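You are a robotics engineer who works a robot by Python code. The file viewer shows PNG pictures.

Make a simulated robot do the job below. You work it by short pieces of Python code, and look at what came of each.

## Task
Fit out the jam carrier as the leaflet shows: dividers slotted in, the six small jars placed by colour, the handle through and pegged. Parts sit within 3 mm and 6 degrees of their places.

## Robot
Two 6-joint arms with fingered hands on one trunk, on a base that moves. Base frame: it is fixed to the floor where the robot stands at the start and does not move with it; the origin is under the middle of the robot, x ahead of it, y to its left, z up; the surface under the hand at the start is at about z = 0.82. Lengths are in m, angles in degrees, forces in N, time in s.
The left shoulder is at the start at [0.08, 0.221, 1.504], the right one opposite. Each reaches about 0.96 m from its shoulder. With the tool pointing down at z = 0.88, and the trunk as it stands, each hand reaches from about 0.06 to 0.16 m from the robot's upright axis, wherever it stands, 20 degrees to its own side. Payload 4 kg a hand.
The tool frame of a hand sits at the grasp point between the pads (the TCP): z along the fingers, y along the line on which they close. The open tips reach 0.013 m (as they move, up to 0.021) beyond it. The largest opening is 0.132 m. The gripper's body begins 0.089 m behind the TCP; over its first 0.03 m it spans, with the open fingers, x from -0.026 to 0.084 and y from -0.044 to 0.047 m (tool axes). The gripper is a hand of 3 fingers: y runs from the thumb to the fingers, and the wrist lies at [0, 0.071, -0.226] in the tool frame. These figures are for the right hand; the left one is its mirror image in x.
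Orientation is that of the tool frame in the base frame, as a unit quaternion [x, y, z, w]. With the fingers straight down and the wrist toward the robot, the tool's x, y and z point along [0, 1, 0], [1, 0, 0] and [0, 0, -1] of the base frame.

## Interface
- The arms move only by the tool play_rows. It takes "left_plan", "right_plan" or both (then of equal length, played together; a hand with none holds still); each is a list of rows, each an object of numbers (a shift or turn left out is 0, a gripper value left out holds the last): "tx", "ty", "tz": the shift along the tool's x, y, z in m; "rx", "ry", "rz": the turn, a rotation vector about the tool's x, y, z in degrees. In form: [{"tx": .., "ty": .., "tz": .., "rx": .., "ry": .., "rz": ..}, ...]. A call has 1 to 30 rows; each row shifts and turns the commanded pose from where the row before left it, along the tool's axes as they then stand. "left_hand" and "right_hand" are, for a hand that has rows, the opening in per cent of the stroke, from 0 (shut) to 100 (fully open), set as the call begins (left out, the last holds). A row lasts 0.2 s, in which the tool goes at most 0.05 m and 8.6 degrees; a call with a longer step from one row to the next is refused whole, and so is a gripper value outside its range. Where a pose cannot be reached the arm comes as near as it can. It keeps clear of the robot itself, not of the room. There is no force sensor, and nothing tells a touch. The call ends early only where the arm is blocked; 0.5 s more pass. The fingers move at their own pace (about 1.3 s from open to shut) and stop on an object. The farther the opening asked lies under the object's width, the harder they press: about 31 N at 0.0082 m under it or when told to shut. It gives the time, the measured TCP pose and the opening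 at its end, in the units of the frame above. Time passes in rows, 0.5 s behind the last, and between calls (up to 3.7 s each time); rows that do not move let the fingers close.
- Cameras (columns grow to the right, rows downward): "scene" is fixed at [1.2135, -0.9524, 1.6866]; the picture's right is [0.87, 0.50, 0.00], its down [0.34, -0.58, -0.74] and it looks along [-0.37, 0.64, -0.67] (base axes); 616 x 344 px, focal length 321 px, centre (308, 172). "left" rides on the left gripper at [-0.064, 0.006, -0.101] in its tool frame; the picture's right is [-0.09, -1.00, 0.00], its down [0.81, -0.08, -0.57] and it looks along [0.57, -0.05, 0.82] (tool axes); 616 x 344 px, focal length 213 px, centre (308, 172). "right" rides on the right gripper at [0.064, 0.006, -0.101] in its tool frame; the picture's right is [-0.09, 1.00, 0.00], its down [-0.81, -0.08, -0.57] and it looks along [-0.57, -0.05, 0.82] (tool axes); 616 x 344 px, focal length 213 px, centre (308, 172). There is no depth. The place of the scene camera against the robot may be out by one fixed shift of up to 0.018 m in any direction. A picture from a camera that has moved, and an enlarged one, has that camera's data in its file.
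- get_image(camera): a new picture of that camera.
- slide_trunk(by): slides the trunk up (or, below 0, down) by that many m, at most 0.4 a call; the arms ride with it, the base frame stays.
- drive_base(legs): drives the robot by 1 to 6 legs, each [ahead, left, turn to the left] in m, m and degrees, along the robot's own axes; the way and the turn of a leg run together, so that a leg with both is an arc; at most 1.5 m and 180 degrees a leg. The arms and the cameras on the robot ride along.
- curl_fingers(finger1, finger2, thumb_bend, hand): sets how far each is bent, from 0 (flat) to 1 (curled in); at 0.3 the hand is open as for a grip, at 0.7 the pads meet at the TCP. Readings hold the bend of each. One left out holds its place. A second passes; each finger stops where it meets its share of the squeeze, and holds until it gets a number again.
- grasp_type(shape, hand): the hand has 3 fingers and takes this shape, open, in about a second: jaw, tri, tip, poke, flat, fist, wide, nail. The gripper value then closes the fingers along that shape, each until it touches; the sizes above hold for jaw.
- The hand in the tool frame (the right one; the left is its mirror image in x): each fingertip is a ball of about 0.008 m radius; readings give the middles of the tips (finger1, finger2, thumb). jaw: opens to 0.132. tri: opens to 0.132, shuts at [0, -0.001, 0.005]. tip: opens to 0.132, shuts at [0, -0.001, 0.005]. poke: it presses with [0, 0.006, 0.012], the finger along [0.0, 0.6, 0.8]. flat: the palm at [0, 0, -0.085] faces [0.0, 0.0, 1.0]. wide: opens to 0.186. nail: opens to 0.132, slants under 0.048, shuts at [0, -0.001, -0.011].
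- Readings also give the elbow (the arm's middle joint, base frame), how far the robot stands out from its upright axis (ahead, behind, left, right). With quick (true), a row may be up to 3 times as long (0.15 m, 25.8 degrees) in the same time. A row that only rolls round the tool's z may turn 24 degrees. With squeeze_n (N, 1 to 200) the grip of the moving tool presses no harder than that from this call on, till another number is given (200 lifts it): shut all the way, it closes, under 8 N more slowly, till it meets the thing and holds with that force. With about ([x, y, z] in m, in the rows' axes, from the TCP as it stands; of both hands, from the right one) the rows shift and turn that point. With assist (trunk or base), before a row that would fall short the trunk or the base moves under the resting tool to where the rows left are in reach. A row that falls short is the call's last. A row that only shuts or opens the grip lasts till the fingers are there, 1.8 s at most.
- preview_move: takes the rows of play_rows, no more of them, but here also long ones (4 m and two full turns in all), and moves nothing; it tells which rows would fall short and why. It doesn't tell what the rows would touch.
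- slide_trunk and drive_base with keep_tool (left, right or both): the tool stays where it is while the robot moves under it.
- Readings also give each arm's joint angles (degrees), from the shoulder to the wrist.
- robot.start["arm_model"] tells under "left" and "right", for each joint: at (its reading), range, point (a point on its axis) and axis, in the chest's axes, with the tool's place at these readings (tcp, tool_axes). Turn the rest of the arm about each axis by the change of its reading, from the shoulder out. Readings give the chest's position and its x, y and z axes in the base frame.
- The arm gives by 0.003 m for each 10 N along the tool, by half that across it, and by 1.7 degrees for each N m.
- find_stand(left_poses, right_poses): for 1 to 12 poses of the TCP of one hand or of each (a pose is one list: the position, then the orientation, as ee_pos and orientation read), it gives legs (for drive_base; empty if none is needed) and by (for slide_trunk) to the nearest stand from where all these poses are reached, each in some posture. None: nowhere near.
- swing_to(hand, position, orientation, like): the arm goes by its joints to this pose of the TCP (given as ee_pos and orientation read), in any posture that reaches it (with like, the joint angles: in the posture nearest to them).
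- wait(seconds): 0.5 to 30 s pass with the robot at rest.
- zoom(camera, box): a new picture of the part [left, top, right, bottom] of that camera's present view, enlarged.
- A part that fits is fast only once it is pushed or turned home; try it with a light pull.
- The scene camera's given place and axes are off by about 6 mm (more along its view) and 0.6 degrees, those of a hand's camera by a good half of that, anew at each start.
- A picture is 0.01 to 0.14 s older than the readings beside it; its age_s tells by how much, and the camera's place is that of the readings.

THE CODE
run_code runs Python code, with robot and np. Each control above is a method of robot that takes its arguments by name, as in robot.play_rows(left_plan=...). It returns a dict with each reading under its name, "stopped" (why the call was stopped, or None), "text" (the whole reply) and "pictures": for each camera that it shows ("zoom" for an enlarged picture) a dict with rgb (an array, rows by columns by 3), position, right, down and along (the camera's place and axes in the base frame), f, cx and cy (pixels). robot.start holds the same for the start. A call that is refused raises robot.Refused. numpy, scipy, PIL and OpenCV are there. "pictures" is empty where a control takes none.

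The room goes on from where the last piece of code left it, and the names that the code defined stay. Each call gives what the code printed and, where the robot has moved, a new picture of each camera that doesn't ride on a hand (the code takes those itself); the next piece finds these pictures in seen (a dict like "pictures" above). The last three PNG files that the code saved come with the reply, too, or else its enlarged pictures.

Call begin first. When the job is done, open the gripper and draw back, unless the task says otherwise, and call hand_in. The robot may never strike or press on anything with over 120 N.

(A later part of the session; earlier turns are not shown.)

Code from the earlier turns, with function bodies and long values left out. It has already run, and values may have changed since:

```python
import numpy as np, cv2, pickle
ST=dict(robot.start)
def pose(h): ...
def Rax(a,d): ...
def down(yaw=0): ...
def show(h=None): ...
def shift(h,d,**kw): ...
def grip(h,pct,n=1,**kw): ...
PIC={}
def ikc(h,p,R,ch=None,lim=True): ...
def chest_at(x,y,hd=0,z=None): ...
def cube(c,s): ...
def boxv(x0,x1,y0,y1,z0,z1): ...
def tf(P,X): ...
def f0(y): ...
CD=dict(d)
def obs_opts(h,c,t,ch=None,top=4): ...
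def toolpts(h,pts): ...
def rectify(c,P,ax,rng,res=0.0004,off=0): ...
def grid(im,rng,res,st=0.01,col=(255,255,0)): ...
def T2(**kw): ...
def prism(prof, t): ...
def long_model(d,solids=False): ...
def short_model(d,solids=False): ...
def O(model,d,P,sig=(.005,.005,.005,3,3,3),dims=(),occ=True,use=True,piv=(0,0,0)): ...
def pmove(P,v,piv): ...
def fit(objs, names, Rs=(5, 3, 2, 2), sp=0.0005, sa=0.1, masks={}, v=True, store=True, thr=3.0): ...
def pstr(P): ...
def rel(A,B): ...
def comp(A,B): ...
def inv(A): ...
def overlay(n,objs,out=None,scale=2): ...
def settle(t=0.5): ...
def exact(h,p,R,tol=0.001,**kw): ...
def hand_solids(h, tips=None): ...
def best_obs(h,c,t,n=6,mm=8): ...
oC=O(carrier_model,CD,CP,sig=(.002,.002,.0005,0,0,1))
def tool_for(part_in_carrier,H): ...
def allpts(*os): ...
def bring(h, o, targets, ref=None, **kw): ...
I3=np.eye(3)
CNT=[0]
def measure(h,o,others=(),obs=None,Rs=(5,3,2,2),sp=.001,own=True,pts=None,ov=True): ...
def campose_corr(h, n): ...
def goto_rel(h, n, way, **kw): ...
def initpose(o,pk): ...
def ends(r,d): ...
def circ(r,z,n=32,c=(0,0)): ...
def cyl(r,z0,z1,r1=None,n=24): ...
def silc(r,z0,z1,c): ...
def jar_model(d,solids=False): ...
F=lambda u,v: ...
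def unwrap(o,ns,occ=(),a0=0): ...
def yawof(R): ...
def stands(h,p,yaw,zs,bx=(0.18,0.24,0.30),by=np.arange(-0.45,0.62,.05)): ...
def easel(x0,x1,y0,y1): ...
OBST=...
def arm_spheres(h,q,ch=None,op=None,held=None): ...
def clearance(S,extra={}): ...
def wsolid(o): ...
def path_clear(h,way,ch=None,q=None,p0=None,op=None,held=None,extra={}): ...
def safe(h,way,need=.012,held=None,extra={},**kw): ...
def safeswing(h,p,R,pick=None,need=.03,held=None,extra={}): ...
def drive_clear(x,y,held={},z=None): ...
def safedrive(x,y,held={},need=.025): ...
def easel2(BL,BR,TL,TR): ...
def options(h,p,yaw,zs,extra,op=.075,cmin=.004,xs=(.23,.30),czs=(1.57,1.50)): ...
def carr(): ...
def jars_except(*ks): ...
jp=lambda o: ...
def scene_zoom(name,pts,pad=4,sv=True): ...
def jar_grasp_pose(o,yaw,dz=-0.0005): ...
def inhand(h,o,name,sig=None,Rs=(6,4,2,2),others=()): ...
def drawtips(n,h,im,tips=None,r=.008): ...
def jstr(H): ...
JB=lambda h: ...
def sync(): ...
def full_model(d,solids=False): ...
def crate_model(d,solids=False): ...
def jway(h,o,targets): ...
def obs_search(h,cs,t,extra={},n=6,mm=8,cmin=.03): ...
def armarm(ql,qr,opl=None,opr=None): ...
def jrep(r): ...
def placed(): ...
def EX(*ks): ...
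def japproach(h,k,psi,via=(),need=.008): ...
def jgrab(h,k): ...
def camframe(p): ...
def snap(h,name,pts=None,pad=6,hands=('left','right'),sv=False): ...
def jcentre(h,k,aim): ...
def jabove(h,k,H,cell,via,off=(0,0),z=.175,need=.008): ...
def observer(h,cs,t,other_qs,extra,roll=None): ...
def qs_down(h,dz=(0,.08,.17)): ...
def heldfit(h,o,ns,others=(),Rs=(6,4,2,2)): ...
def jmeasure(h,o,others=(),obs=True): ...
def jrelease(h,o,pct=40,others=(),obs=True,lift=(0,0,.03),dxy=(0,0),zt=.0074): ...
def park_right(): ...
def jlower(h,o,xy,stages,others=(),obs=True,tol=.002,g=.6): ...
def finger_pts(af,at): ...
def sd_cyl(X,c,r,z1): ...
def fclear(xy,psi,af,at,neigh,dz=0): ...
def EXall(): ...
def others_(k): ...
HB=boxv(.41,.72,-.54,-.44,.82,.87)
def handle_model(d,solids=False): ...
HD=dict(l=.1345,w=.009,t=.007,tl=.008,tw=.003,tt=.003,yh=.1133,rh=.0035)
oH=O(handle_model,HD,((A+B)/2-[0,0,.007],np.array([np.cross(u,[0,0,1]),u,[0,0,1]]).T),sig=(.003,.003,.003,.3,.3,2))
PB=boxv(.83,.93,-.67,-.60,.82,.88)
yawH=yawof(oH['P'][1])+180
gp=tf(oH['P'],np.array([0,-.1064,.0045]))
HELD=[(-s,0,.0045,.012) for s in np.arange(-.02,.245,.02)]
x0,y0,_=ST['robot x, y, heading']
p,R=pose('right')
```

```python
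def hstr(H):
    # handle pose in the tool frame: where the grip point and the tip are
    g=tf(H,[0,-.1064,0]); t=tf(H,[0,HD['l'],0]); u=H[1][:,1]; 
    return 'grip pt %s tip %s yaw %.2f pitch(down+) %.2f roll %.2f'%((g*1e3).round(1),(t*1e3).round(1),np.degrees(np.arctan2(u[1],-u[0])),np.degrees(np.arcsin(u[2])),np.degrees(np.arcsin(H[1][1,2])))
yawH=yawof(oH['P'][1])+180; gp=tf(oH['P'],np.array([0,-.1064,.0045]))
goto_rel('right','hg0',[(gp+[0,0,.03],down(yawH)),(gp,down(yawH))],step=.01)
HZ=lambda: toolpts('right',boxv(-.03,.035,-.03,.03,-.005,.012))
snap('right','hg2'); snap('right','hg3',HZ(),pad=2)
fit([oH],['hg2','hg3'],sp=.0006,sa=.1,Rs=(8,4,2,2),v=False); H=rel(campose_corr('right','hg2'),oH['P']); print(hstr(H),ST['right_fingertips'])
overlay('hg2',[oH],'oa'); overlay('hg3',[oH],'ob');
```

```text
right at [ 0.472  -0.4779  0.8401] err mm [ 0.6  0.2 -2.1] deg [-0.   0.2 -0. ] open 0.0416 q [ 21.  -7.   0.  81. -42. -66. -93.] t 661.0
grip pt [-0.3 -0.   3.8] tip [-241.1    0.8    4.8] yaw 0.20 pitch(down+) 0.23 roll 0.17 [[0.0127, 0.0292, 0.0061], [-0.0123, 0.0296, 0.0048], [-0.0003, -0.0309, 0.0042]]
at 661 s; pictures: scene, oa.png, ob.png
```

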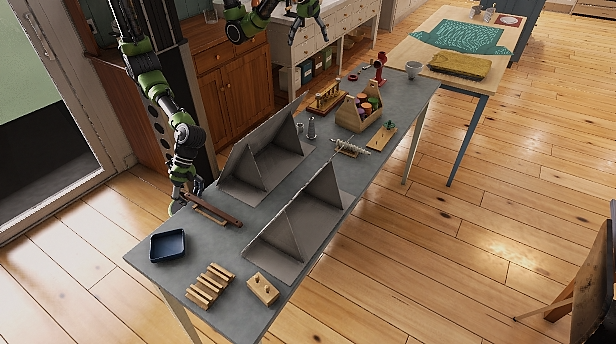

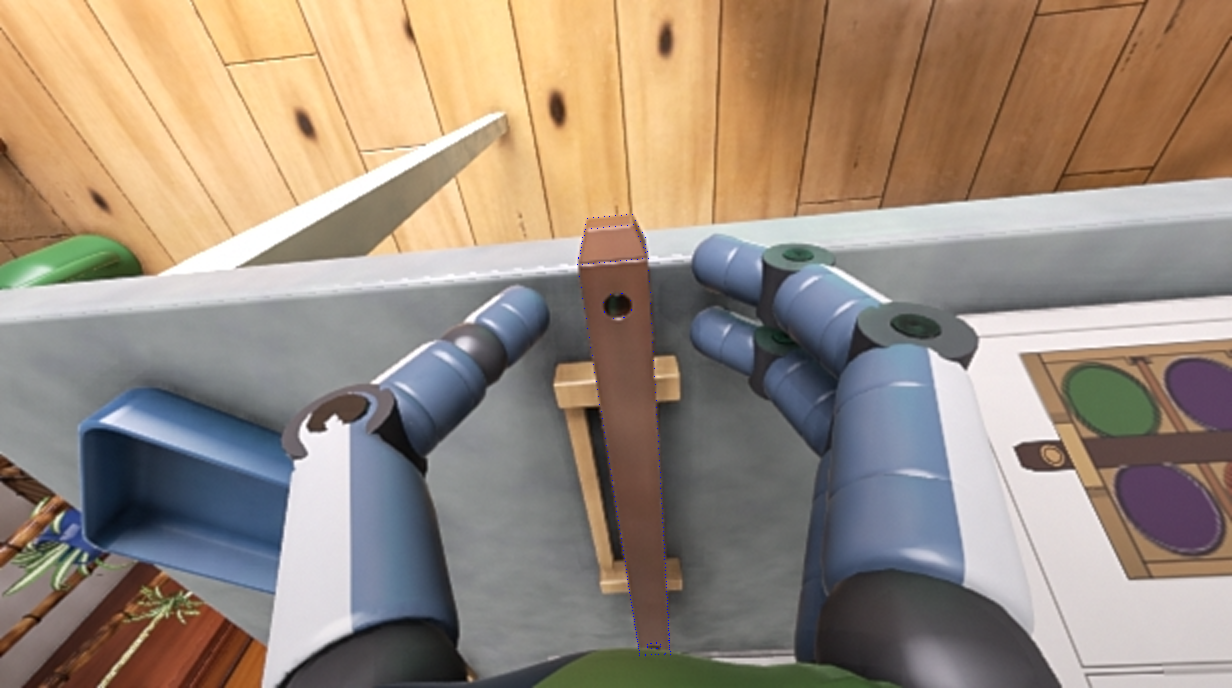

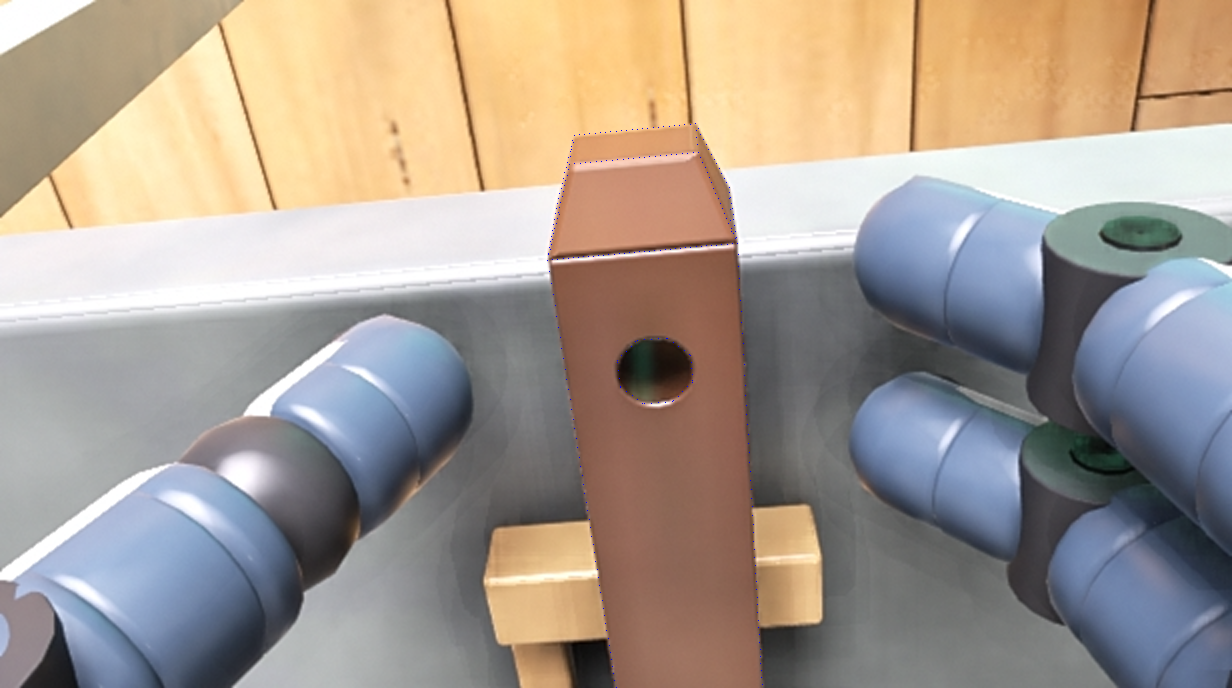

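```python
def hmeas(tag,sig=(.002,.002,.002,1.5,1.5,1.5),Rs=(10,6,4,2,2)):
    CNT[0]+=1; k='u%d'%CNT[0]; snap('right',k+'c'); snap('right',k+'d',HZ(),pad=2)
    oH['P']=comp(PIC[k+'c']['poses']['right'],oH['H']); oH['piv']=np.array([0,-.1064,0]); oH['sig']=np.array(sig,float)
    fit([oH],[k+'c',k+'d'],sp=1e-6,sa=1e-4,Rs=Rs,v=False); oH['H']=rel(PIC[k+'c']['poses']['right'],oH['P']); print(tag,hstr(oH['H']),ST['right_opening'],ST['t']); return k
oH['H']=H
grip('right',20,squeeze_n=10); grip('right',0,squeeze_n=10); settle(); grip('right',0,squeeze_n=30); settle()
hmeas('gripped')
shift('right',[0,0,.02],step=.004); settle()
k=hmeas('lifted',Rs=(14,10,6,4,2,2)); overlay(k+'c',[oH],'oa'); overlay(k+'d',[oH],'ob'); scene_zoom('hs1',HB+[0,0,.02]);
```

```text
right open 0.0238 bend [0.63, 0.62, 0.63] tips [[0.012, 0.0191, 0.0047], [-0.0125, 0.0211, 0.0051], [-0.0003, -0.0195, 0.0036]] None
right open 0.0135 bend [0.66, 0.65, 0.66] tips [[0.0122, 0.0156, 0.0055], [-0.0125, 0.0153, 0.0055], [-0.0002, -0.0147, 0.0044]] None
right open 0.014 bend [0.66, 0.66, 0.66] tips [[0.0122, 0.0156, 0.0055], [-0.012, 0.015, 0.0047], [0.0, -0.0125, 0.0032]] None
gripped grip pt [-0.1  1.5  2.2] tip [-240.9    3.1    6.3] yaw 0.38 pitch(down+) 0.96 roll 4.35 0.014 665.9
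right at [ 0.471  -0.4784  0.8596] err mm [-0.8 -0.5 -0.6] deg [0. 0. 0.] open 0.014 q [ 21.  -8.   0.  86. -41. -69. -95.] t 667.2
lifted grip pt [-0.3  1.4  1.8] tip [-241.     2.8    7.3] yaw 0.32 pitch(down+) 1.32 roll 4.51 0.014 667.7
at 668 s; pictures: scene, oa.png, ob.png, hs1.png
```

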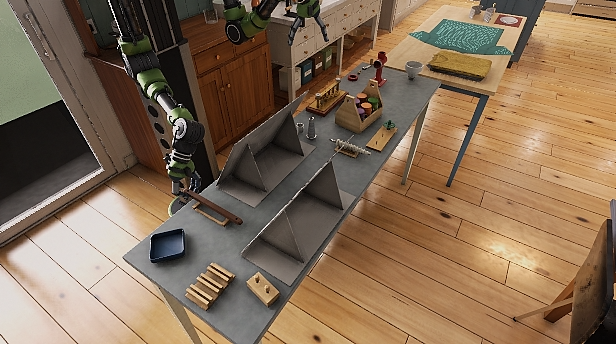

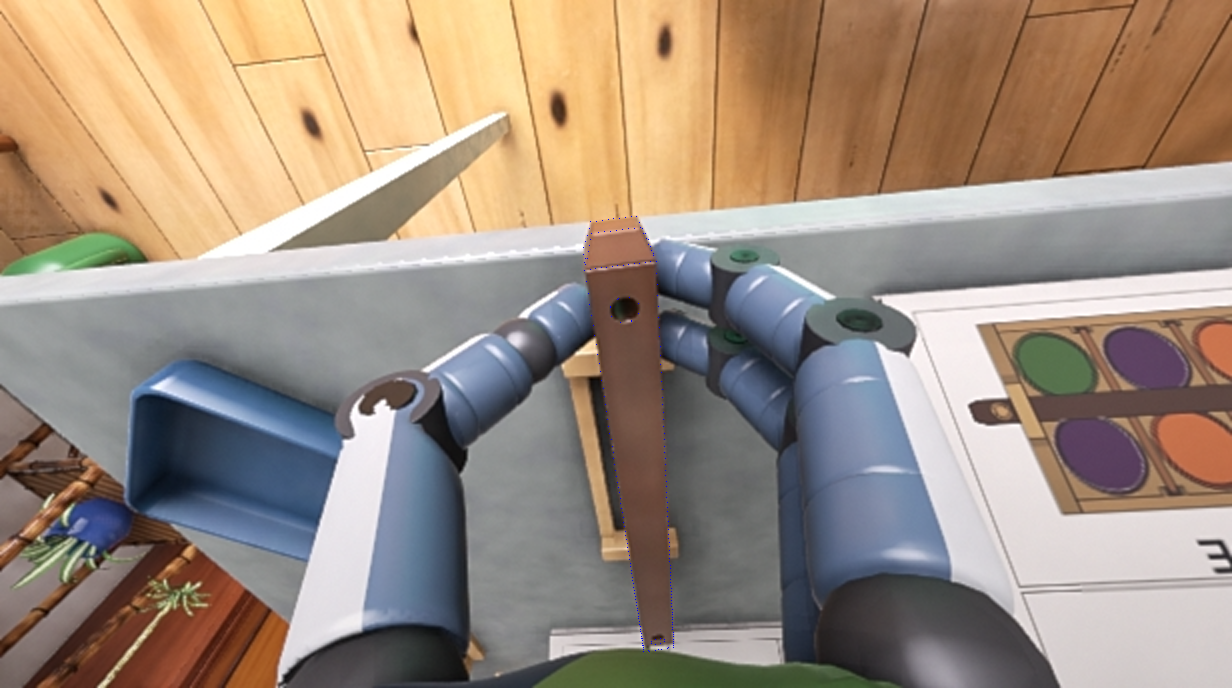

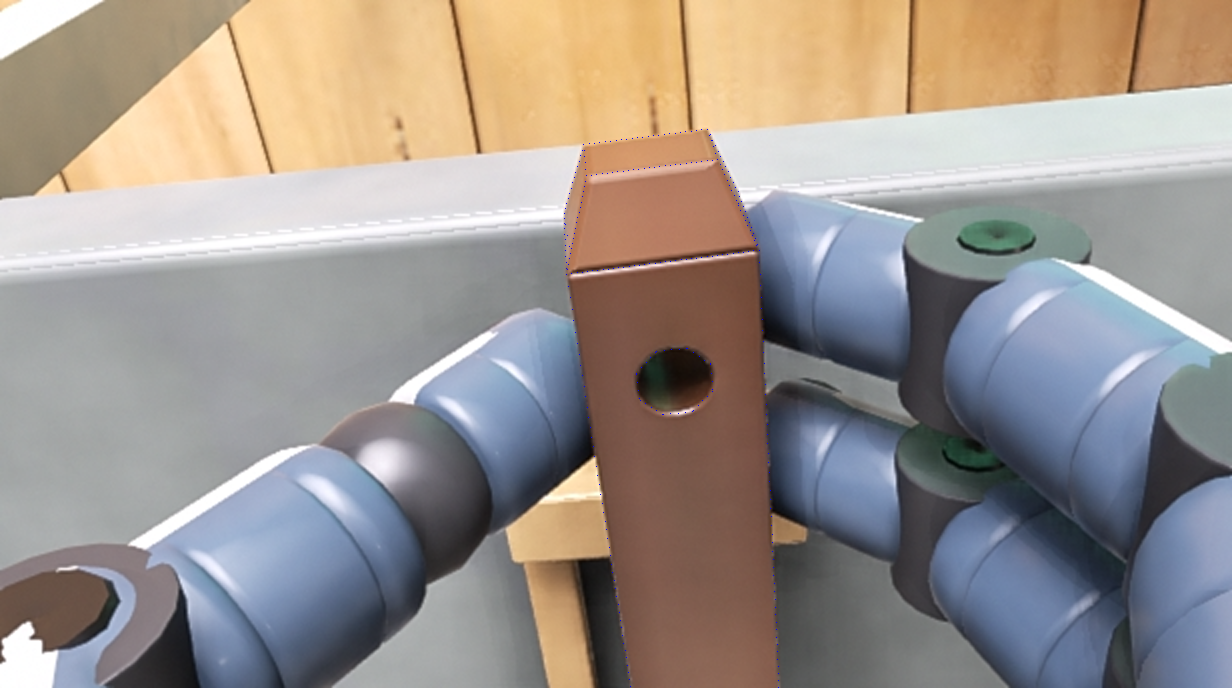

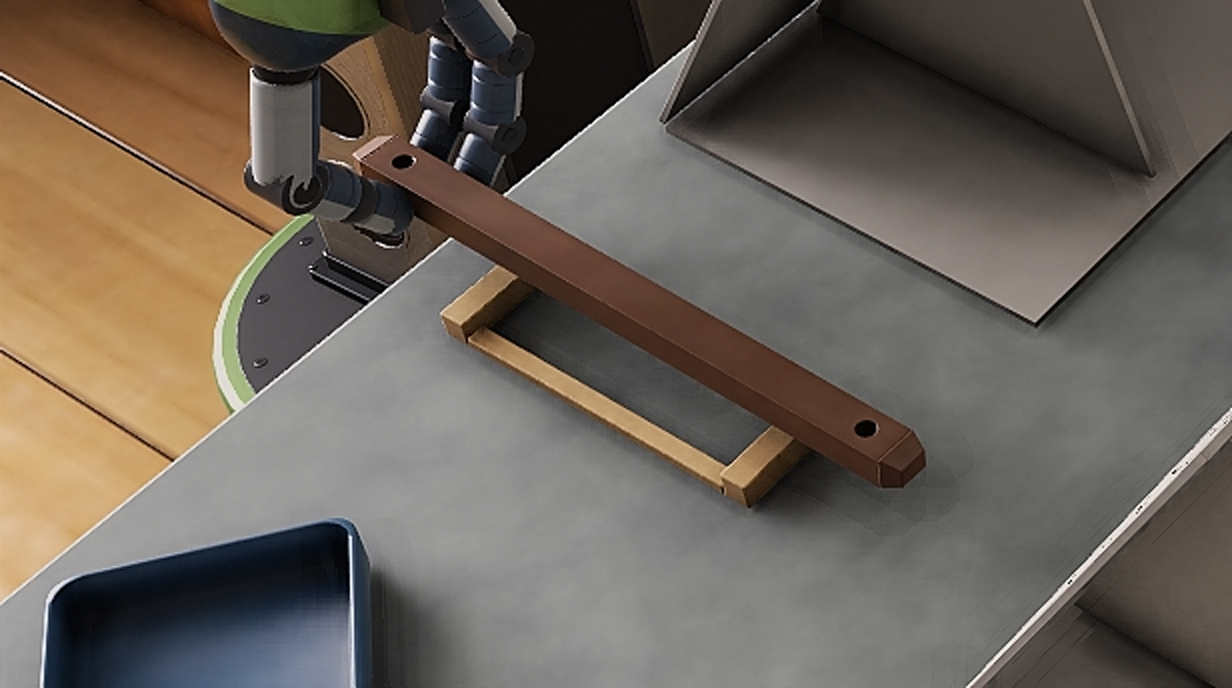

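```python
for i in range(3):
    settle(8); hmeas('wait')
```

```text
wait grip pt [-0.3  0.2  1.9] tip [-241.1    1.     7. ] yaw 0.20 pitch(down+) 1.20 roll 1.14 0.014 675.7
wait grip pt [-0.3  0.2  1.9] tip [-241.1    1.1    6.9] yaw 0.22 pitch(down+) 1.19 roll 1.02 0.014 683.7
wait grip pt [-0.3  0.2  2. ] tip [-241.1    0.8    7.3] yaw 0.15 pitch(down+) 1.26 roll 1.05 0.014 691.7
at 692 s; pictures: scene, 976_zoom.png, 979_zoom.png, 982_zoom.png
```

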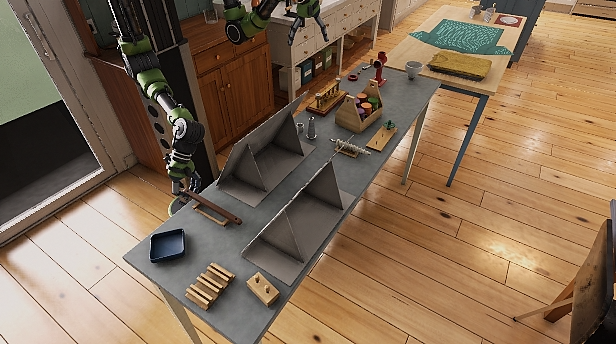

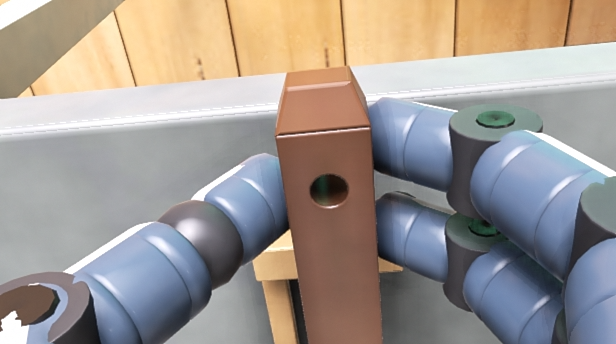

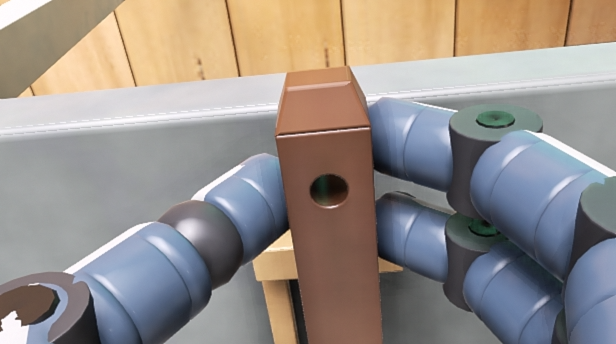

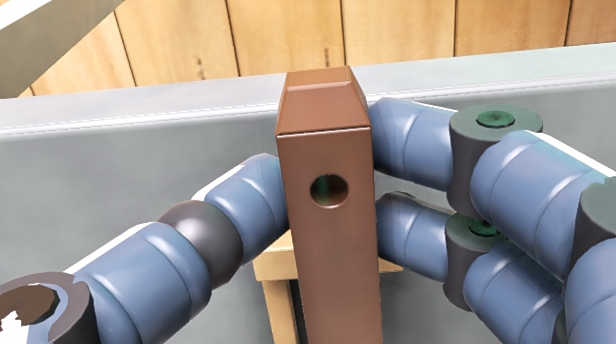

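```python
ZH=(CD['hb']+CD['ht'])/2
def htool(Yc,x=0,z=None,H=None): return comp(comp(oC['P'],(np.array([x,Yc,ZH if z is None else z]),I3)),inv(oH['H'] if H is None else H))
print(htool(-.2586)[0],htool(-.022)[0])
for k,e in OBST.items(): pass
from scipy.spatial import HalfspaceIntersection
print(HalfspaceIntersection(OBST['near easel'],np.array([.63,-.2,.9])).intersections.round(3))
for x_ in (.18,.24,.30):
  for y_ in (.0,.1,.2,.3,.4):
    ch=chest_at(x_,y_); P0=htool(-.255,z=ZH+.2)
    for q in ikc('right',*P0,ch):
        if q[5]<0 and q[6]<0:
            c,m,q1=path_clear('right',[htool(-.255)],ch,q,P0,.014)
            c2,m2,q2=path_clear('right',[htool(-.022)],ch,q1,htool(-.255),.014)
            print(x_,y_,np.round(q1),c,m,'|',c2,m2,np.round(q2))
```

```text
[ 0.7233 -0.0405  0.9655] [0.7631 0.1927 0.9655]
[[ 0.496 -0.388  0.82 ]
 [ 0.694  0.03   0.82 ]
 [ 0.649 -0.395  1.085]
 [ 0.67  -0.395  0.82 ]
 [ 0.67  -0.395  0.82 ]
 [ 0.52   0.041  0.82 ]
 [ 0.52   0.041  0.82 ]
 [ 0.645 -0.395  1.087]
 [ 0.645 -0.395  1.087]
 [ 0.645 -0.395  1.087]
 [ 0.673  0.03   1.085]
 [ 0.673  0.03   1.085]
 [ 0.52   0.041  0.82 ]
 [ 0.669  0.03   1.087]]
0.18 0.0 [ -26.    9.    0.   84.  -23.  -61. -139.] (-0.009, 'near easel') 22 | (-0.007, 'near easel') 20 [ -44.   47.    0.   22.  -40.  -51. -105.]
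0.18 0.1 [ -13.    4.    0.   90.  -15.  -58. -153.] (-0.009, 'near easel') 11 | (-0.007, 'near easel') 22 [ -36.   27.    0.   58.  -31.  -59. -124.]
0.24 0.0 [ -29.    1.    0.   94.  -25.  -64. -136.] (-0.009, 'near easel') 23 | (-0.007, 'near easel') 39 [ -48.   32.    0.   49.  -36.  -63. -110.]
0.24 0.1 [ -15.   -5.    0.  100.  -17.  -60. -151.] (-0.009, 'near easel') 13 | (-0.007, 'near easel') 24 [ -40.   18.    0.   71.  -31.  -65. -122.]
0.3 0.0 [ -34.   -7.    0.  102.  -27.  -67. -131.] (-0.009, 'near easel') 20 | (-0.007, 'near easel') 43 [ -53.   24.    0.   63.  -36.  -70. -109.]
0.3 0.1 [ -18.  -14.    0.  108.  -19.  -60. -147.] (-0.009, 'near easel') 14 | (-0.007, 'near easel') 28 [ -45.   11.    0.   82.  -32.  -70. -119.]
at 692 s; pictures: none, as the robot has not moved
```

```python
x0,y0,_=ST['robot x, y, heading']; p,R=pose('right')
safe('right',[(gp+[0,0,.20],R),(gp+[.11,-.02,.335],down(yawH+12)),([x0+.50,y0-.28,1.185],down(130))],need=.012,held=HELD,step=.02,rot=4); settle()
hmeas('high')
print(armarm(np.array(ST['right_joint angles']),np.array(ST['left_joint angles'])))
safedrive(.25,.0,held={'right':HELD}); settle(); hmeas('driven'); show()
```

```text
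clear (0.041, 'near easel') margin 11
right at [ 0.6026 -0.3534  1.185 ] err mm [-1.4  2.8  0. ] deg [-0.2 -0.2 -0.4] open 0.014 q [   0.    8.    0.  124.  -31. -102. -144.] t 697.6
high grip pt [-0.5  0.1  2.2] tip [-241.2   -0.    10.2] yaw -0.03 pitch(down+) 1.92 roll 0.86 0.014 698.1
0.288
drive clear [(0.119, 'near easel'), (0.059, 'near easel')]
base [0.2459, -0.0039, 0.7] None t 700.4
driven grip pt [-0.3  0.1  1.9] tip [-240.9   -0.2   12. ] yaw -0.07 pitch(down+) 2.41 roll 0.78 0.014 700.9
left p [0.7283 0.2549 1.2105] z [ 0. -0. -1.] y [-0.746 -0.666  0.   ] open 0.1319 q [  -2.    8.    0.  130.  -27. -105. -151.]
right p [ 0.7485 -0.2759  1.1841] z [ 0.002 -0.006 -1.   ] y [-0.641  0.767 -0.006] open 0.014 q [   1.    8.    0.  124.  -31. -102. -144.]
at 701 s; pictures: scene, 987_zoom.png, 991_zoom.png
```

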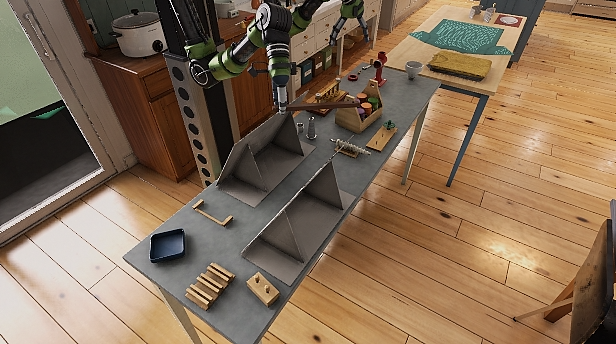

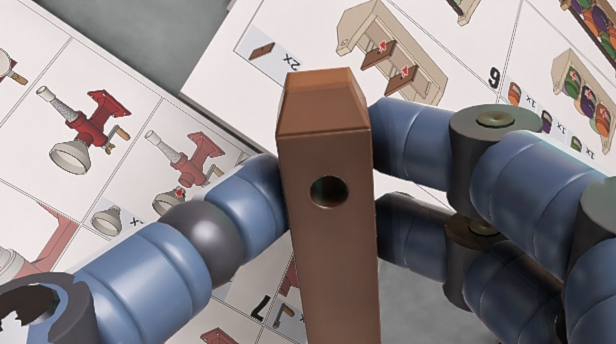

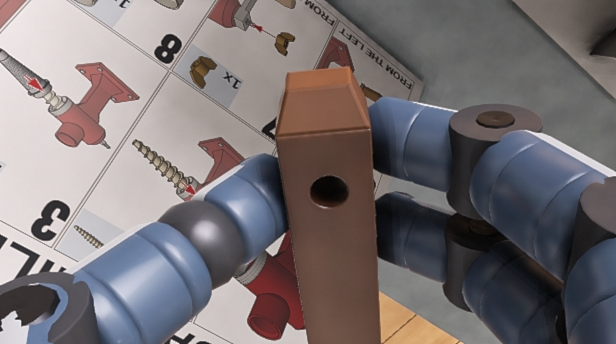

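```python
def hq(Yc,**kw):
    s=[q for q in ikc('right',*htool(Yc,**kw)) if q[5]<0 and q[6]<0]; return s[0]
RQ1=[hq(-.255,z=ZH+.2),hq(-.255,z=ZH+.1),hq(-.255),hq(-.2),hq(-.14)]; RQ2=[hq(-.1),hq(-.06),hq(-.022),hq(-.022,z=ZH+.1)]
print(np.round(RQ1),np.round(RQ2))
hole1=tf(oC['P'],np.array([0,-.1042,ZH])); hole2=tf(oC['P'],np.array([0,.0923,ZH]))
cs=[(x,y,z) for x in (.50,.56,.62) for y in (.12,.18,.24) for z in (1.06,1.12,1.18)]
Lo=obs_search('left',cs,hole1,EX(),n=0)
res=[]
for o in Lo:
    a1=min(armarm(q,o[4],opl=.132) for q in RQ1)
    if a1>.03: res.append((o,a1,min(armarm(q,o[4],opl=.132) for q in RQ2)))
for o,a1,a2 in res[:40]: print(o[6],o[0],o[1],o[2].round(3),np.round(o[4]),o[5],a1,a2)
```

```text
[[ -29.    7.    0.  121.  -22.  -95. -148.]
 [ -29.    1.    0.  111.  -23.  -79. -142.]
 [ -29.   -1.    0.   96.  -25.  -64. -135.]
 [ -35.    5.    0.   89.  -28.  -66. -129.]
 [ -40.   12.    0.   80.  -31.  -67. -122.]] [[ -43.   17.    0.   73.  -32.  -66. -119.]
 [ -46.   23.    0.   64.  -34.  -65. -114.]
 [ -48.   30.    0.   53.  -36.  -64. -110.]
 [ -48.   28.    0.   73.  -32.  -78. -120.]]
(0.56, 0.24, 1.12) 20 -30 [0.652 0.227 1.044] [  3. -17.   0. 124. -19. -95. -82.] (0.075, 'crate_model40_22') 0.052 -0.028
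(0.56, 0.24, 1.12) 16 -45 [0.652 0.226 1.045] [ 11. -16.   0. 123.  -8. -99. -78.] (0.071, 'gearbar') 0.074 -0.012
(0.56, 0.24, 1.06) 28 -15 [0.666 0.227 1.005] [ -4. -24.   0. 119. -32. -71. -73.] (0.06, 'gearbar') 0.034 -0.012
(0.56, 0.24, 1.06) 28 -30 [0.666 0.226 1.005] [  4. -23.   0. 119. -18. -73. -75.] (0.047, 'gearbar') 0.057 -0.014
(0.5, 0.24, 1.12) 14 -15 [0.6   0.23  1.055] [ -6. -31.   0. 133. -32. -83. -77.] (0.108, 'gearbar') 0.08 0.027
(0.5, 0.24, 1.12) 14 -30 [0.6   0.229 1.056] [  5. -30.   0. 133. -18. -85. -79.] (0.093, 'gearbar') 0.083 0.041
(0.56, 0.18, 1.12) 12 -45 [0.653 0.193 1.045] [  -1.  -19.    0.  125.  -11. -103.  -51.] (0.071, 'gearbar') 0.042 -0.023
(0.5, 0.18, 1.12) 14 -30 [0.6   0.191 1.056] [-13. -30.   0. 133. -25. -96. -51.] (0.077, 'near easel') 0.054 0.009
(0.56, 0.24, 1.06) 29 -45 [0.666 0.225 1.006] [ 13. -22.   0. 118.  -4. -76. -77.] (0.034, 'gearbar') 0.078 -0.015
(0.5, 0.24, 1.12) 15 -45 [0.601 0.228 1.056] [ 16. -29.   0. 132.  -5. -89. -79.] (0.08, 'gearbar') 0.089 0.037
(0.56, 0.24, 1.12) 13 -60 [0.653 0.225 1.046] [  18.  -16.    0.  121.    3. -102.  -73.] (0.062, 'gearbar') 0.079 -0.006
(0.5, 0.18, 1.12) 14 -15 [0.6   0.193 1.055] [ -22.  -27.    0.  131.  -37. -101.  -55.] (0.071, 'near easel') 0.048 -0.018
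(0.5, 0.24, 1.12) 15 0 [0.6   0.232 1.055] [-17. -32.   0. 132. -45. -83. -76.] (0.107, 'near easel') 0.068 0.014
(0.5, 0.24, 1.18) 10 15 [0.59  0.234 1.101] [-25. -29.   0. 137. -54. -94. -93.] (0.109, 'near easel') 0.07 -0.007
(0.5, 0.24, 1.06) 22 -15 [0.61  0.229 1.015] [ -6. -36.   0. 125. -35. -64. -64.] (0.067, 'gearbar') 0.091 0.042
(0.5, 0.24, 1.06) 21 -30 [0.61  0.228 1.015] [  7. -35.   0. 126. -17. -63. -73.] (0.051, 'gearbar') 0.098 0.042
(0.5, 0.24, 1.12) 18 -60 [0.601 0.227 1.057] [ 25. -28.   0. 129.   7. -93. -79.] (0.07, 'gearbar') 0.098 0.038
(0.5, 0.18, 1.12) 13 -45 [0.601 0.19  1.057] [ -2. -32.   0. 134. -12. -92. -50.] (0.08, 'gearbar') 0.06 0.03
(0.56, 0.18, 1.12) 16 -60 [0.654 0.192 1.046] [  7. -21.   0. 125.   1. -99. -46.] (0.062, 'gearbar') 0.049 -0.012
(0.5, 0.24, 1.18) 13 30 [0.59  0.235 1.101] [-33. -31.   0. 134. -64. -90. -95.] (0.113, 'near easel') 0.056 -0.008
(0.62, 0.18, 1.06) 28 -60 [0.717 0.2   0.993] [  5. -15.   0. 110.  -0. -87. -40.] (0.033, 'gearbar') 0.037 -0.044
(0.5, 0.24, 1.12) 18 15 [0.6   0.233 1.055] [-27. -33.   0. 129. -58. -83. -76.] (0.098, 'gearbar') 0.058 0.005
(0.5, 0.24, 1.06) 23 -45 [0.61  0.227 1.016] [ 19. -33.   0. 124.  -0. -67. -81.] (0.037, 'gearbar') 0.101 0.041
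(0.5, 0.18, 1.06) 22 -30 [0.61  0.193 1.015] [-16. -34.   0. 125. -30. -78. -39.] (0.051, 'gearbar') 0.067 0.026
(0.5, 0.18, 1.06) 21 -45 [0.611 0.192 1.016] [ -4. -36.   0. 126. -15. -70. -43.] (0.037, 'gearbar') 0.069 0.034
(0.5, 0.24, 1.12) 18 -75 [0.602 0.226 1.058] [ 34. -26.   0. 126.  17. -97. -77.] (0.064, 'gearbar') 0.1 0.043
(0.5, 0.24, 1.18) 16 45 [0.591 0.236 1.102] [-40. -33.   0. 131. -73. -87. -97.] (0.117, 'near easel') 0.052 0.001
(0.56, 0.24, 1.12) 11 -75 [0.654 0.224 1.047] [  24.  -16.    0.  118.   14. -104.  -67.] (0.057, 'gearbar') 0.087 -0.005
(0.5, 0.18, 1.06) 24 -15 [0.61  0.194 1.015] [-27. -32.   0. 123. -42. -87. -39.] (0.068, 'gearbar') 0.05 0.003
(0.5, 0.24, 1.12) 22 30 [0.601 0.234 1.056] [-35. -33.   0. 125. -69. -84. -77.] (0.085, 'gearbar') 0.05 0.007
(0.5, 0.24, 1.06) 24 0 [0.61  0.231 1.014] [-19. -36.   0. 123. -52. -69. -58.] (0.082, 'cone') 0.081 0.036
(0.56, 0.18, 1.12) 20 -75 [0.654 0.192 1.047] [ 14. -23.   0. 124.  13. -95. -42.] (0.057, 'gearbar') 0.057 -0.01
(0.5, 0.18, 1.12) 14 -60 [0.602 0.189 1.057] [  9. -33.   0. 133.   1. -88. -50.] (0.071, 'gearbar') 0.067 0.032
(0.5, 0.24, 1.18) 20 60 [0.591 0.237 1.103] [-46. -36.   0. 127. -82. -83. -99.] (0.119, 'gearbar') 0.059 0.019
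(0.5, 0.12, 1.12) 14 -45 [0.598 0.152 1.059] [-22. -31.   0. 133. -17. -99. -19.] (0.054, 'near easel') 0.036 0.004
(0.5, 0.24, 1.12) 27 45 [0.601 0.235 1.056] [-42. -34.   0. 120. -80. -84. -79.] (0.075, 'gearbar') 0.053 0.022
(0.62, 0.18, 1.12) 10 -75 [0.701 0.195 1.033] [  11.  -12.    0.  115.   13. -105.  -33.] (0.053, 'gearbar') 0.041 -0.022
(0.5, 0.18, 1.12) 17 -75 [0.602 0.189 1.059] [ 19. -35.   0. 130.  15. -86. -52.] (0.065, 'gearbar') 0.073 0.036
(0.5, 0.12, 1.06) 19 -30 [0.606 0.156 1.017] [-35. -30.   0. 123. -33. -96. -13.] (0.041, 'near easel') 0.031 -0.013
(0.56, 0.24, 1.12) 10 -90 [0.654 0.224 1.048] [  30.  -16.    0.  115.   24. -105.  -62.] (0.055, 'gearbar') 0.094 0.001
at 701 s; pictures: none, as the robot has not moved
```

```python
o=[r[0] for r in res if r[0][6]==(0.5,0.24,1.06) and r[0][1]==-30][0]
p,R=pose('left')
way=[(np.array([.64,.25,1.13]),o[3]),(o[2],o[3])]
print(path_clear('left',way,extra=EX(),op=.132),o[4])
safe('left',way,extra=EX(),need=.03,step=.03); settle()
snap('left','w0',allpts(oC),pad=3); oC['sig']=np.array([.005,.005,.002,0,0,1.])
fit([oC]+placed(),['w0'],sp=.0006,sa=.1,Rs=(14,10,6,4,2,2),v=False); print(pstr(oC['P'])); overlay('w0',[oC]+placed(),'oa')
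def hpose(Ytip,dx=0,dz=0,yaw=0,pitch=0):
    # handle pose in the carrier frame from the tip's place; yaw>0 swings the rear end to +X, pitch>0 lifts the rear end
    R=Rax('z',yaw)@Rax('x',-pitch); return (np.array([dx,Ytip,ZH+dz])-R@np.array([0,HD['l'],0]),R)
def htl(P): return comp(comp(oC['P'],P),inv(oH['H']))
W=[htl(hpose(-.125,dz=.20,yaw=5,dx=.004))]
safe('right',W,held=HELD,extra=EX(),need=.03,step=.015,rot=3); settle(); k=hmeas('above'); overlay(k+'c',[oC,oH],'ob');
```

```text
((0.051, 'gearbar'), 6, array([  7.0297, -34.9302,   0.    , 125.7397, -17.2511, -62.9769, -73.2257])) [  7.0297 -34.9302   0.     125.7397 -17.2511 -62.9769 -73.2257]
clear (0.051, 'gearbar') margin 6
left at [0.6094 0.2284 1.0134] err mm [-0.9  0.5 -1.6] deg [ 0.  -0.1  0.1] open 0.1319 q [  7. -35.   0. 126. -17. -62. -73.] t 704.4
[784.5 319.8 821. ] mm  ypr [-9.74  0.    0.  ]
clear (0.061, 'far easel') margin 14
right at [ 0.7461 -0.0418  1.1658] err mm [-1.4  2.6  0.6] deg [0.1 0.  0.1] open 0.014 q [ -26.    9.    0.  119.  -18.  -92. -154.] t 708.6
above grip pt [-0.5  0.2  1.9] tip [-241.    -0.2   15. ] yaw -0.09 pitch(down+) 3.13 roll 0.78 0.014 709.1
at 709 s; pictures: scene, oa.png, ob.png
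```

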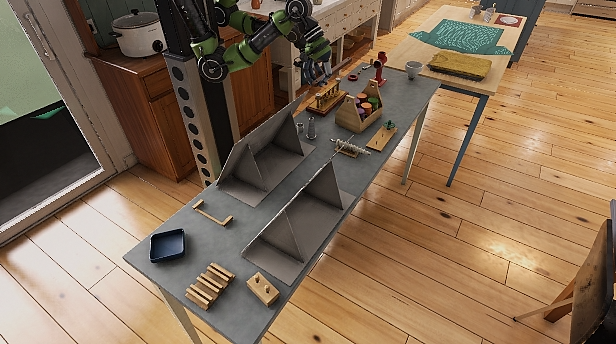

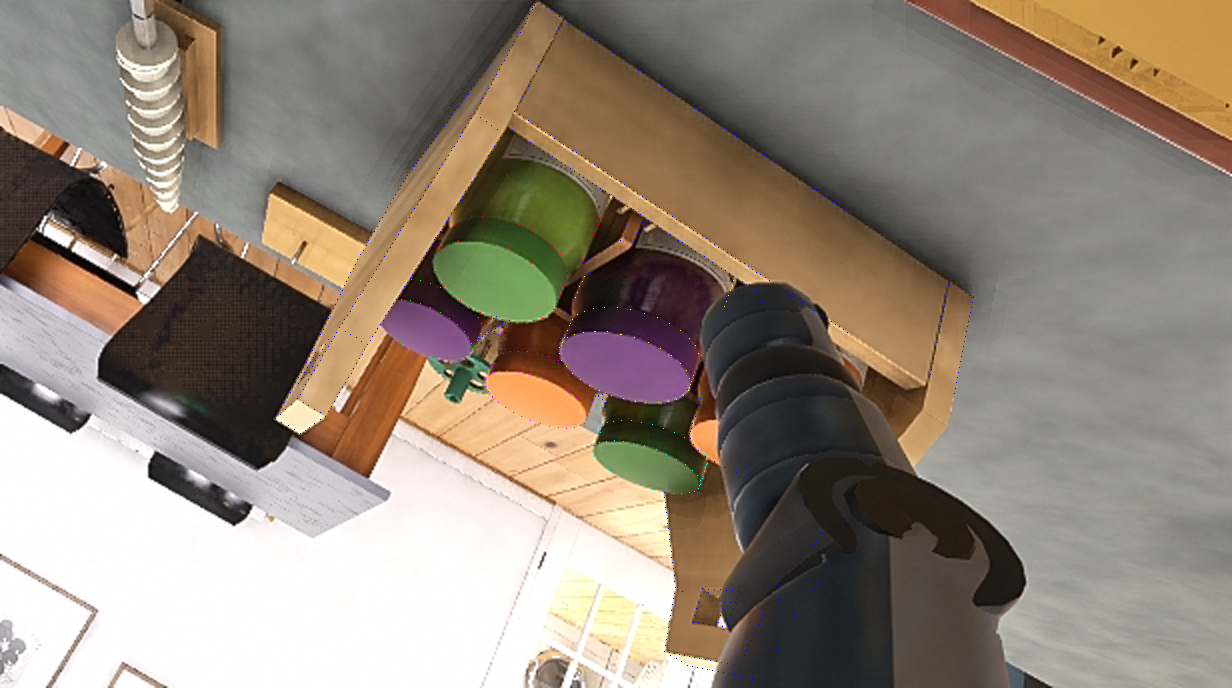

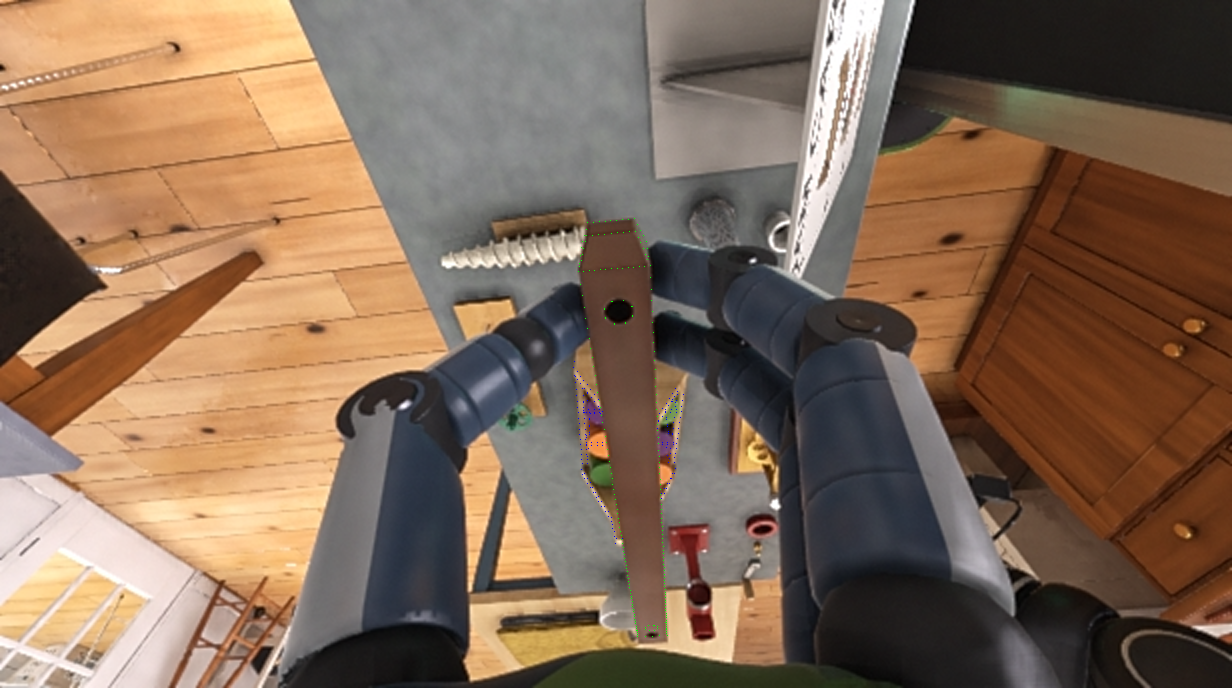

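```python
def tipstate(r):
    t=tf(r,[0,HD['l'],0]); u=r[1][:,1]; g=tf(r,[0,-.1064,0])
    return t-[0,0,ZH],np.degrees(np.arctan2(-u[0],u[1])),np.degrees(-np.arcsin(u[2])),np.degrees(np.arcsin(r[1][0,2]))
def at_Y(r,Y):
    u=r[1][:,1]; c=r[0]+u*(Y-r[0][1])/u[1]; return ((c-[0,0,ZH])[[0,2]]*1e3).round(1)
def hfull(focus=None,Rs=(6,4,2,2),ov=True):
    k=hmeas('in hand',Rs=(8,5,3,2,2)); r=rel(oC['P'],comp(pose('right'),oH['H'])); tip=tf(comp(pose('right'),oH['H']),np.array([0,HD['l']-.01,0]))
    snap('left',k+'a',np.r_[allpts(oC),cube(tip,[.02,.05,.02])],pad=3); snap('left',k+'b',cube(tip if focus is None else focus,[.025,.04,.025]),pad=2)
    oH['piv']=np.array([0,-.1064,0]); oH['sig']=np.array([.002,.002,.002,.6,.6,.6]); oC['sig']=np.array([.002,.002,.001,0,0,.4])
    for j in placed(): j['sig']=np.zeros(6)
    r=heldfit('right',oH,[k+'c',k+'d',k+'a',k+'b'],[],Rs=Rs); t,yw,pt,rl=tipstate(r)
    print(k,'tip',(t*1e3).round(1),'yaw %.2f pitch %.2f roll %.2f'%(yw,pt,rl),'| hole1',at_Y(r,-.098),'hole2',at_Y(r,.098),'| carrier',pstr(oC['P']))
    if ov: overlay(k+'a',[oC,oH],'oa'); overlay(k+'b',[oC,oH],'ob'); overlay(k+'c',[oC,oH],'oc')
    return r
W=[htl(hpose(-.128,dz=.06,yaw=5,dx=.003)),htl(hpose(-.128,dz=.004,yaw=5,dx=.003))]
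print(path_clear('right',W,held=None,extra=EX()))
safe('right',W,need=.005,step=.012,rot=2); settle()
r=hfull(Rs=(10,6,4,2,2))
```

```text
((0.014, 'near easel'), 18, array([ -25.0558,    0.8162,    0.    ,   94.5551,  -18.9158,  -60.6394, -144.3325]))
clear (0.014, 'near easel') margin 18
right at [ 0.7473 -0.0481  0.9691] err mm [ 1.2 -0.7 -0.1] deg [-0.  -0.2 -0.4] open 0.014 q [ -25.    0.    0.   95.  -19.  -60. -144.] t 712.9
in hand grip pt [-0.6  0.1  2. ] tip [-241.1   -0.4   13.8] yaw -0.11 pitch(down+) 2.80 roll 0.97 0.014 713.4
u101 tip [   4.7 -129.4    4. ] yaw 4.65 pitch -0.36 roll 0.02 | hole1 [2.2 4.2] hole2 [-13.8   5.4] | carrier [784.7 321.4 822.4] mm  ypr [-9.7  0.   0. ]
at 713 s; pictures: scene, oa.png, ob.png, oc.png
```

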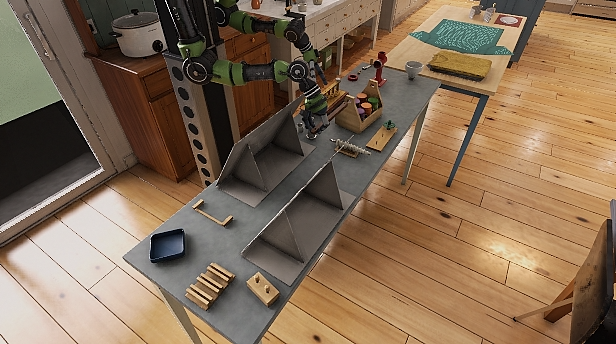

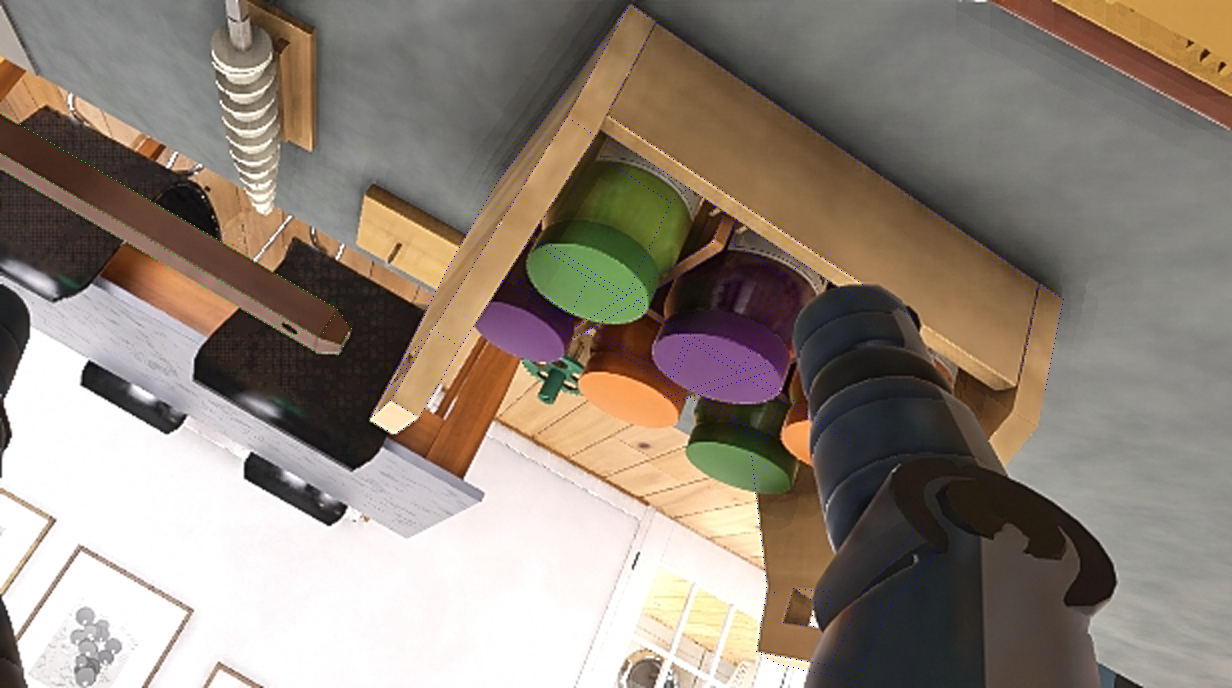

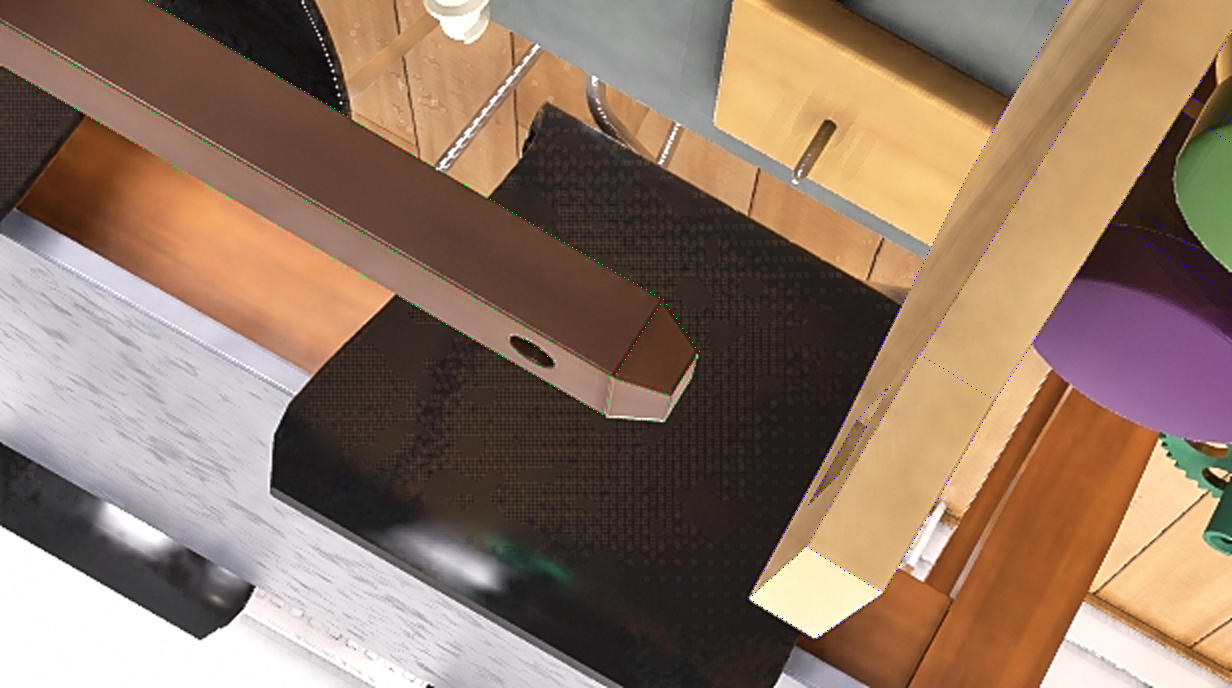

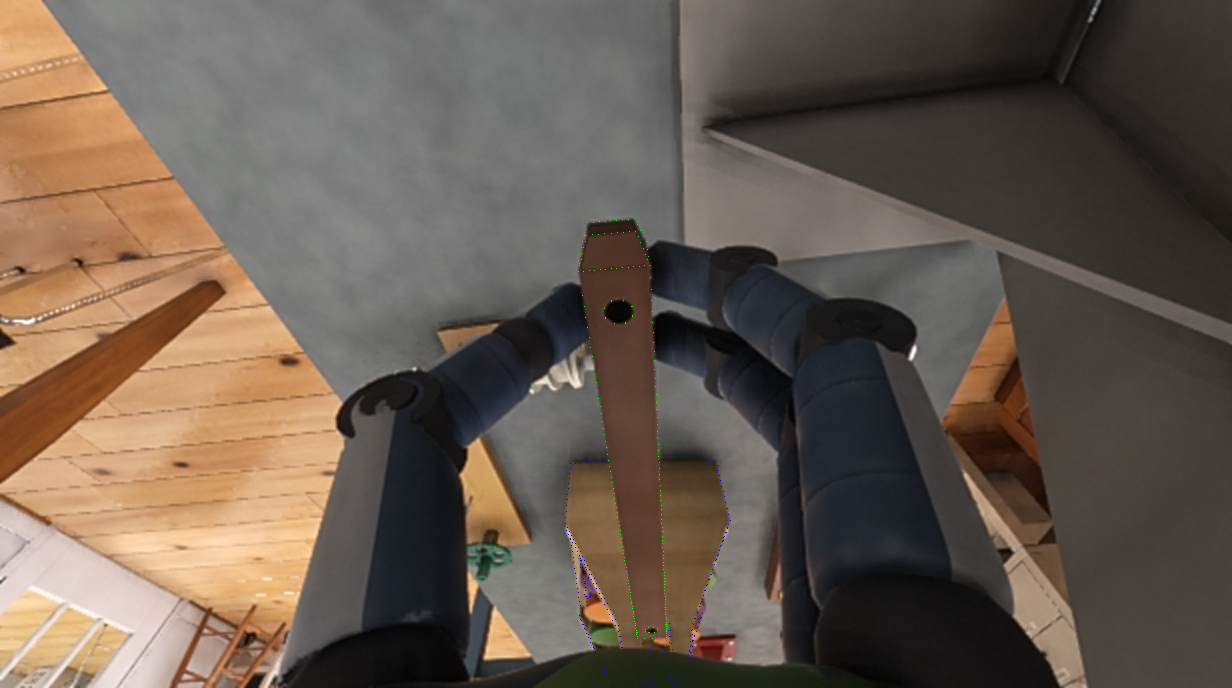

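```python
def hline(Ytip,yaw,dx=0,dz=0,pitch=0,Y0=-.098):
    R=Rax('z',yaw)@Rax('x',-pitch); u=R[:,1]; tip=np.array([dx,Y0,ZH+dz])+u*(Ytip-Y0)/u[1]
    return (tip-u*HD['l'],R)
bring('right',oH,[hline(-.122,4),hline(-.109,4)],step=.005,rot=.5)
r=hfull()
snap('left','w1',sv=True); scene_zoom('w2',cube([.70,0,1.06],[.08,.08,.08]));
```

```text
right reading-aim mm [0.6 1.1 0.6] deg [-0.   0.4  0.2] open 0.014 q [ -28.    2.    0.   93.  -22.  -62. -140.] t 715.3
in hand grip pt [-0.5  0.1  1.8] tip [-240.8   -0.7   17.2] yaw -0.18 pitch(down+) 3.66 roll 1.13 0.014 715.3
u102 tip [   0.  -108.4   -0.4] yaw 4.09 pitch 0.09 roll 0.42 | hole1 [-0.7 -0.4] hole2 [-14.7  -0.7] | carrier [784.6 321.1 822.3] mm  ypr [-9.71  0.    0.  ]
at 715 s; pictures: scene, oc.png, w1.png, w2.png
```

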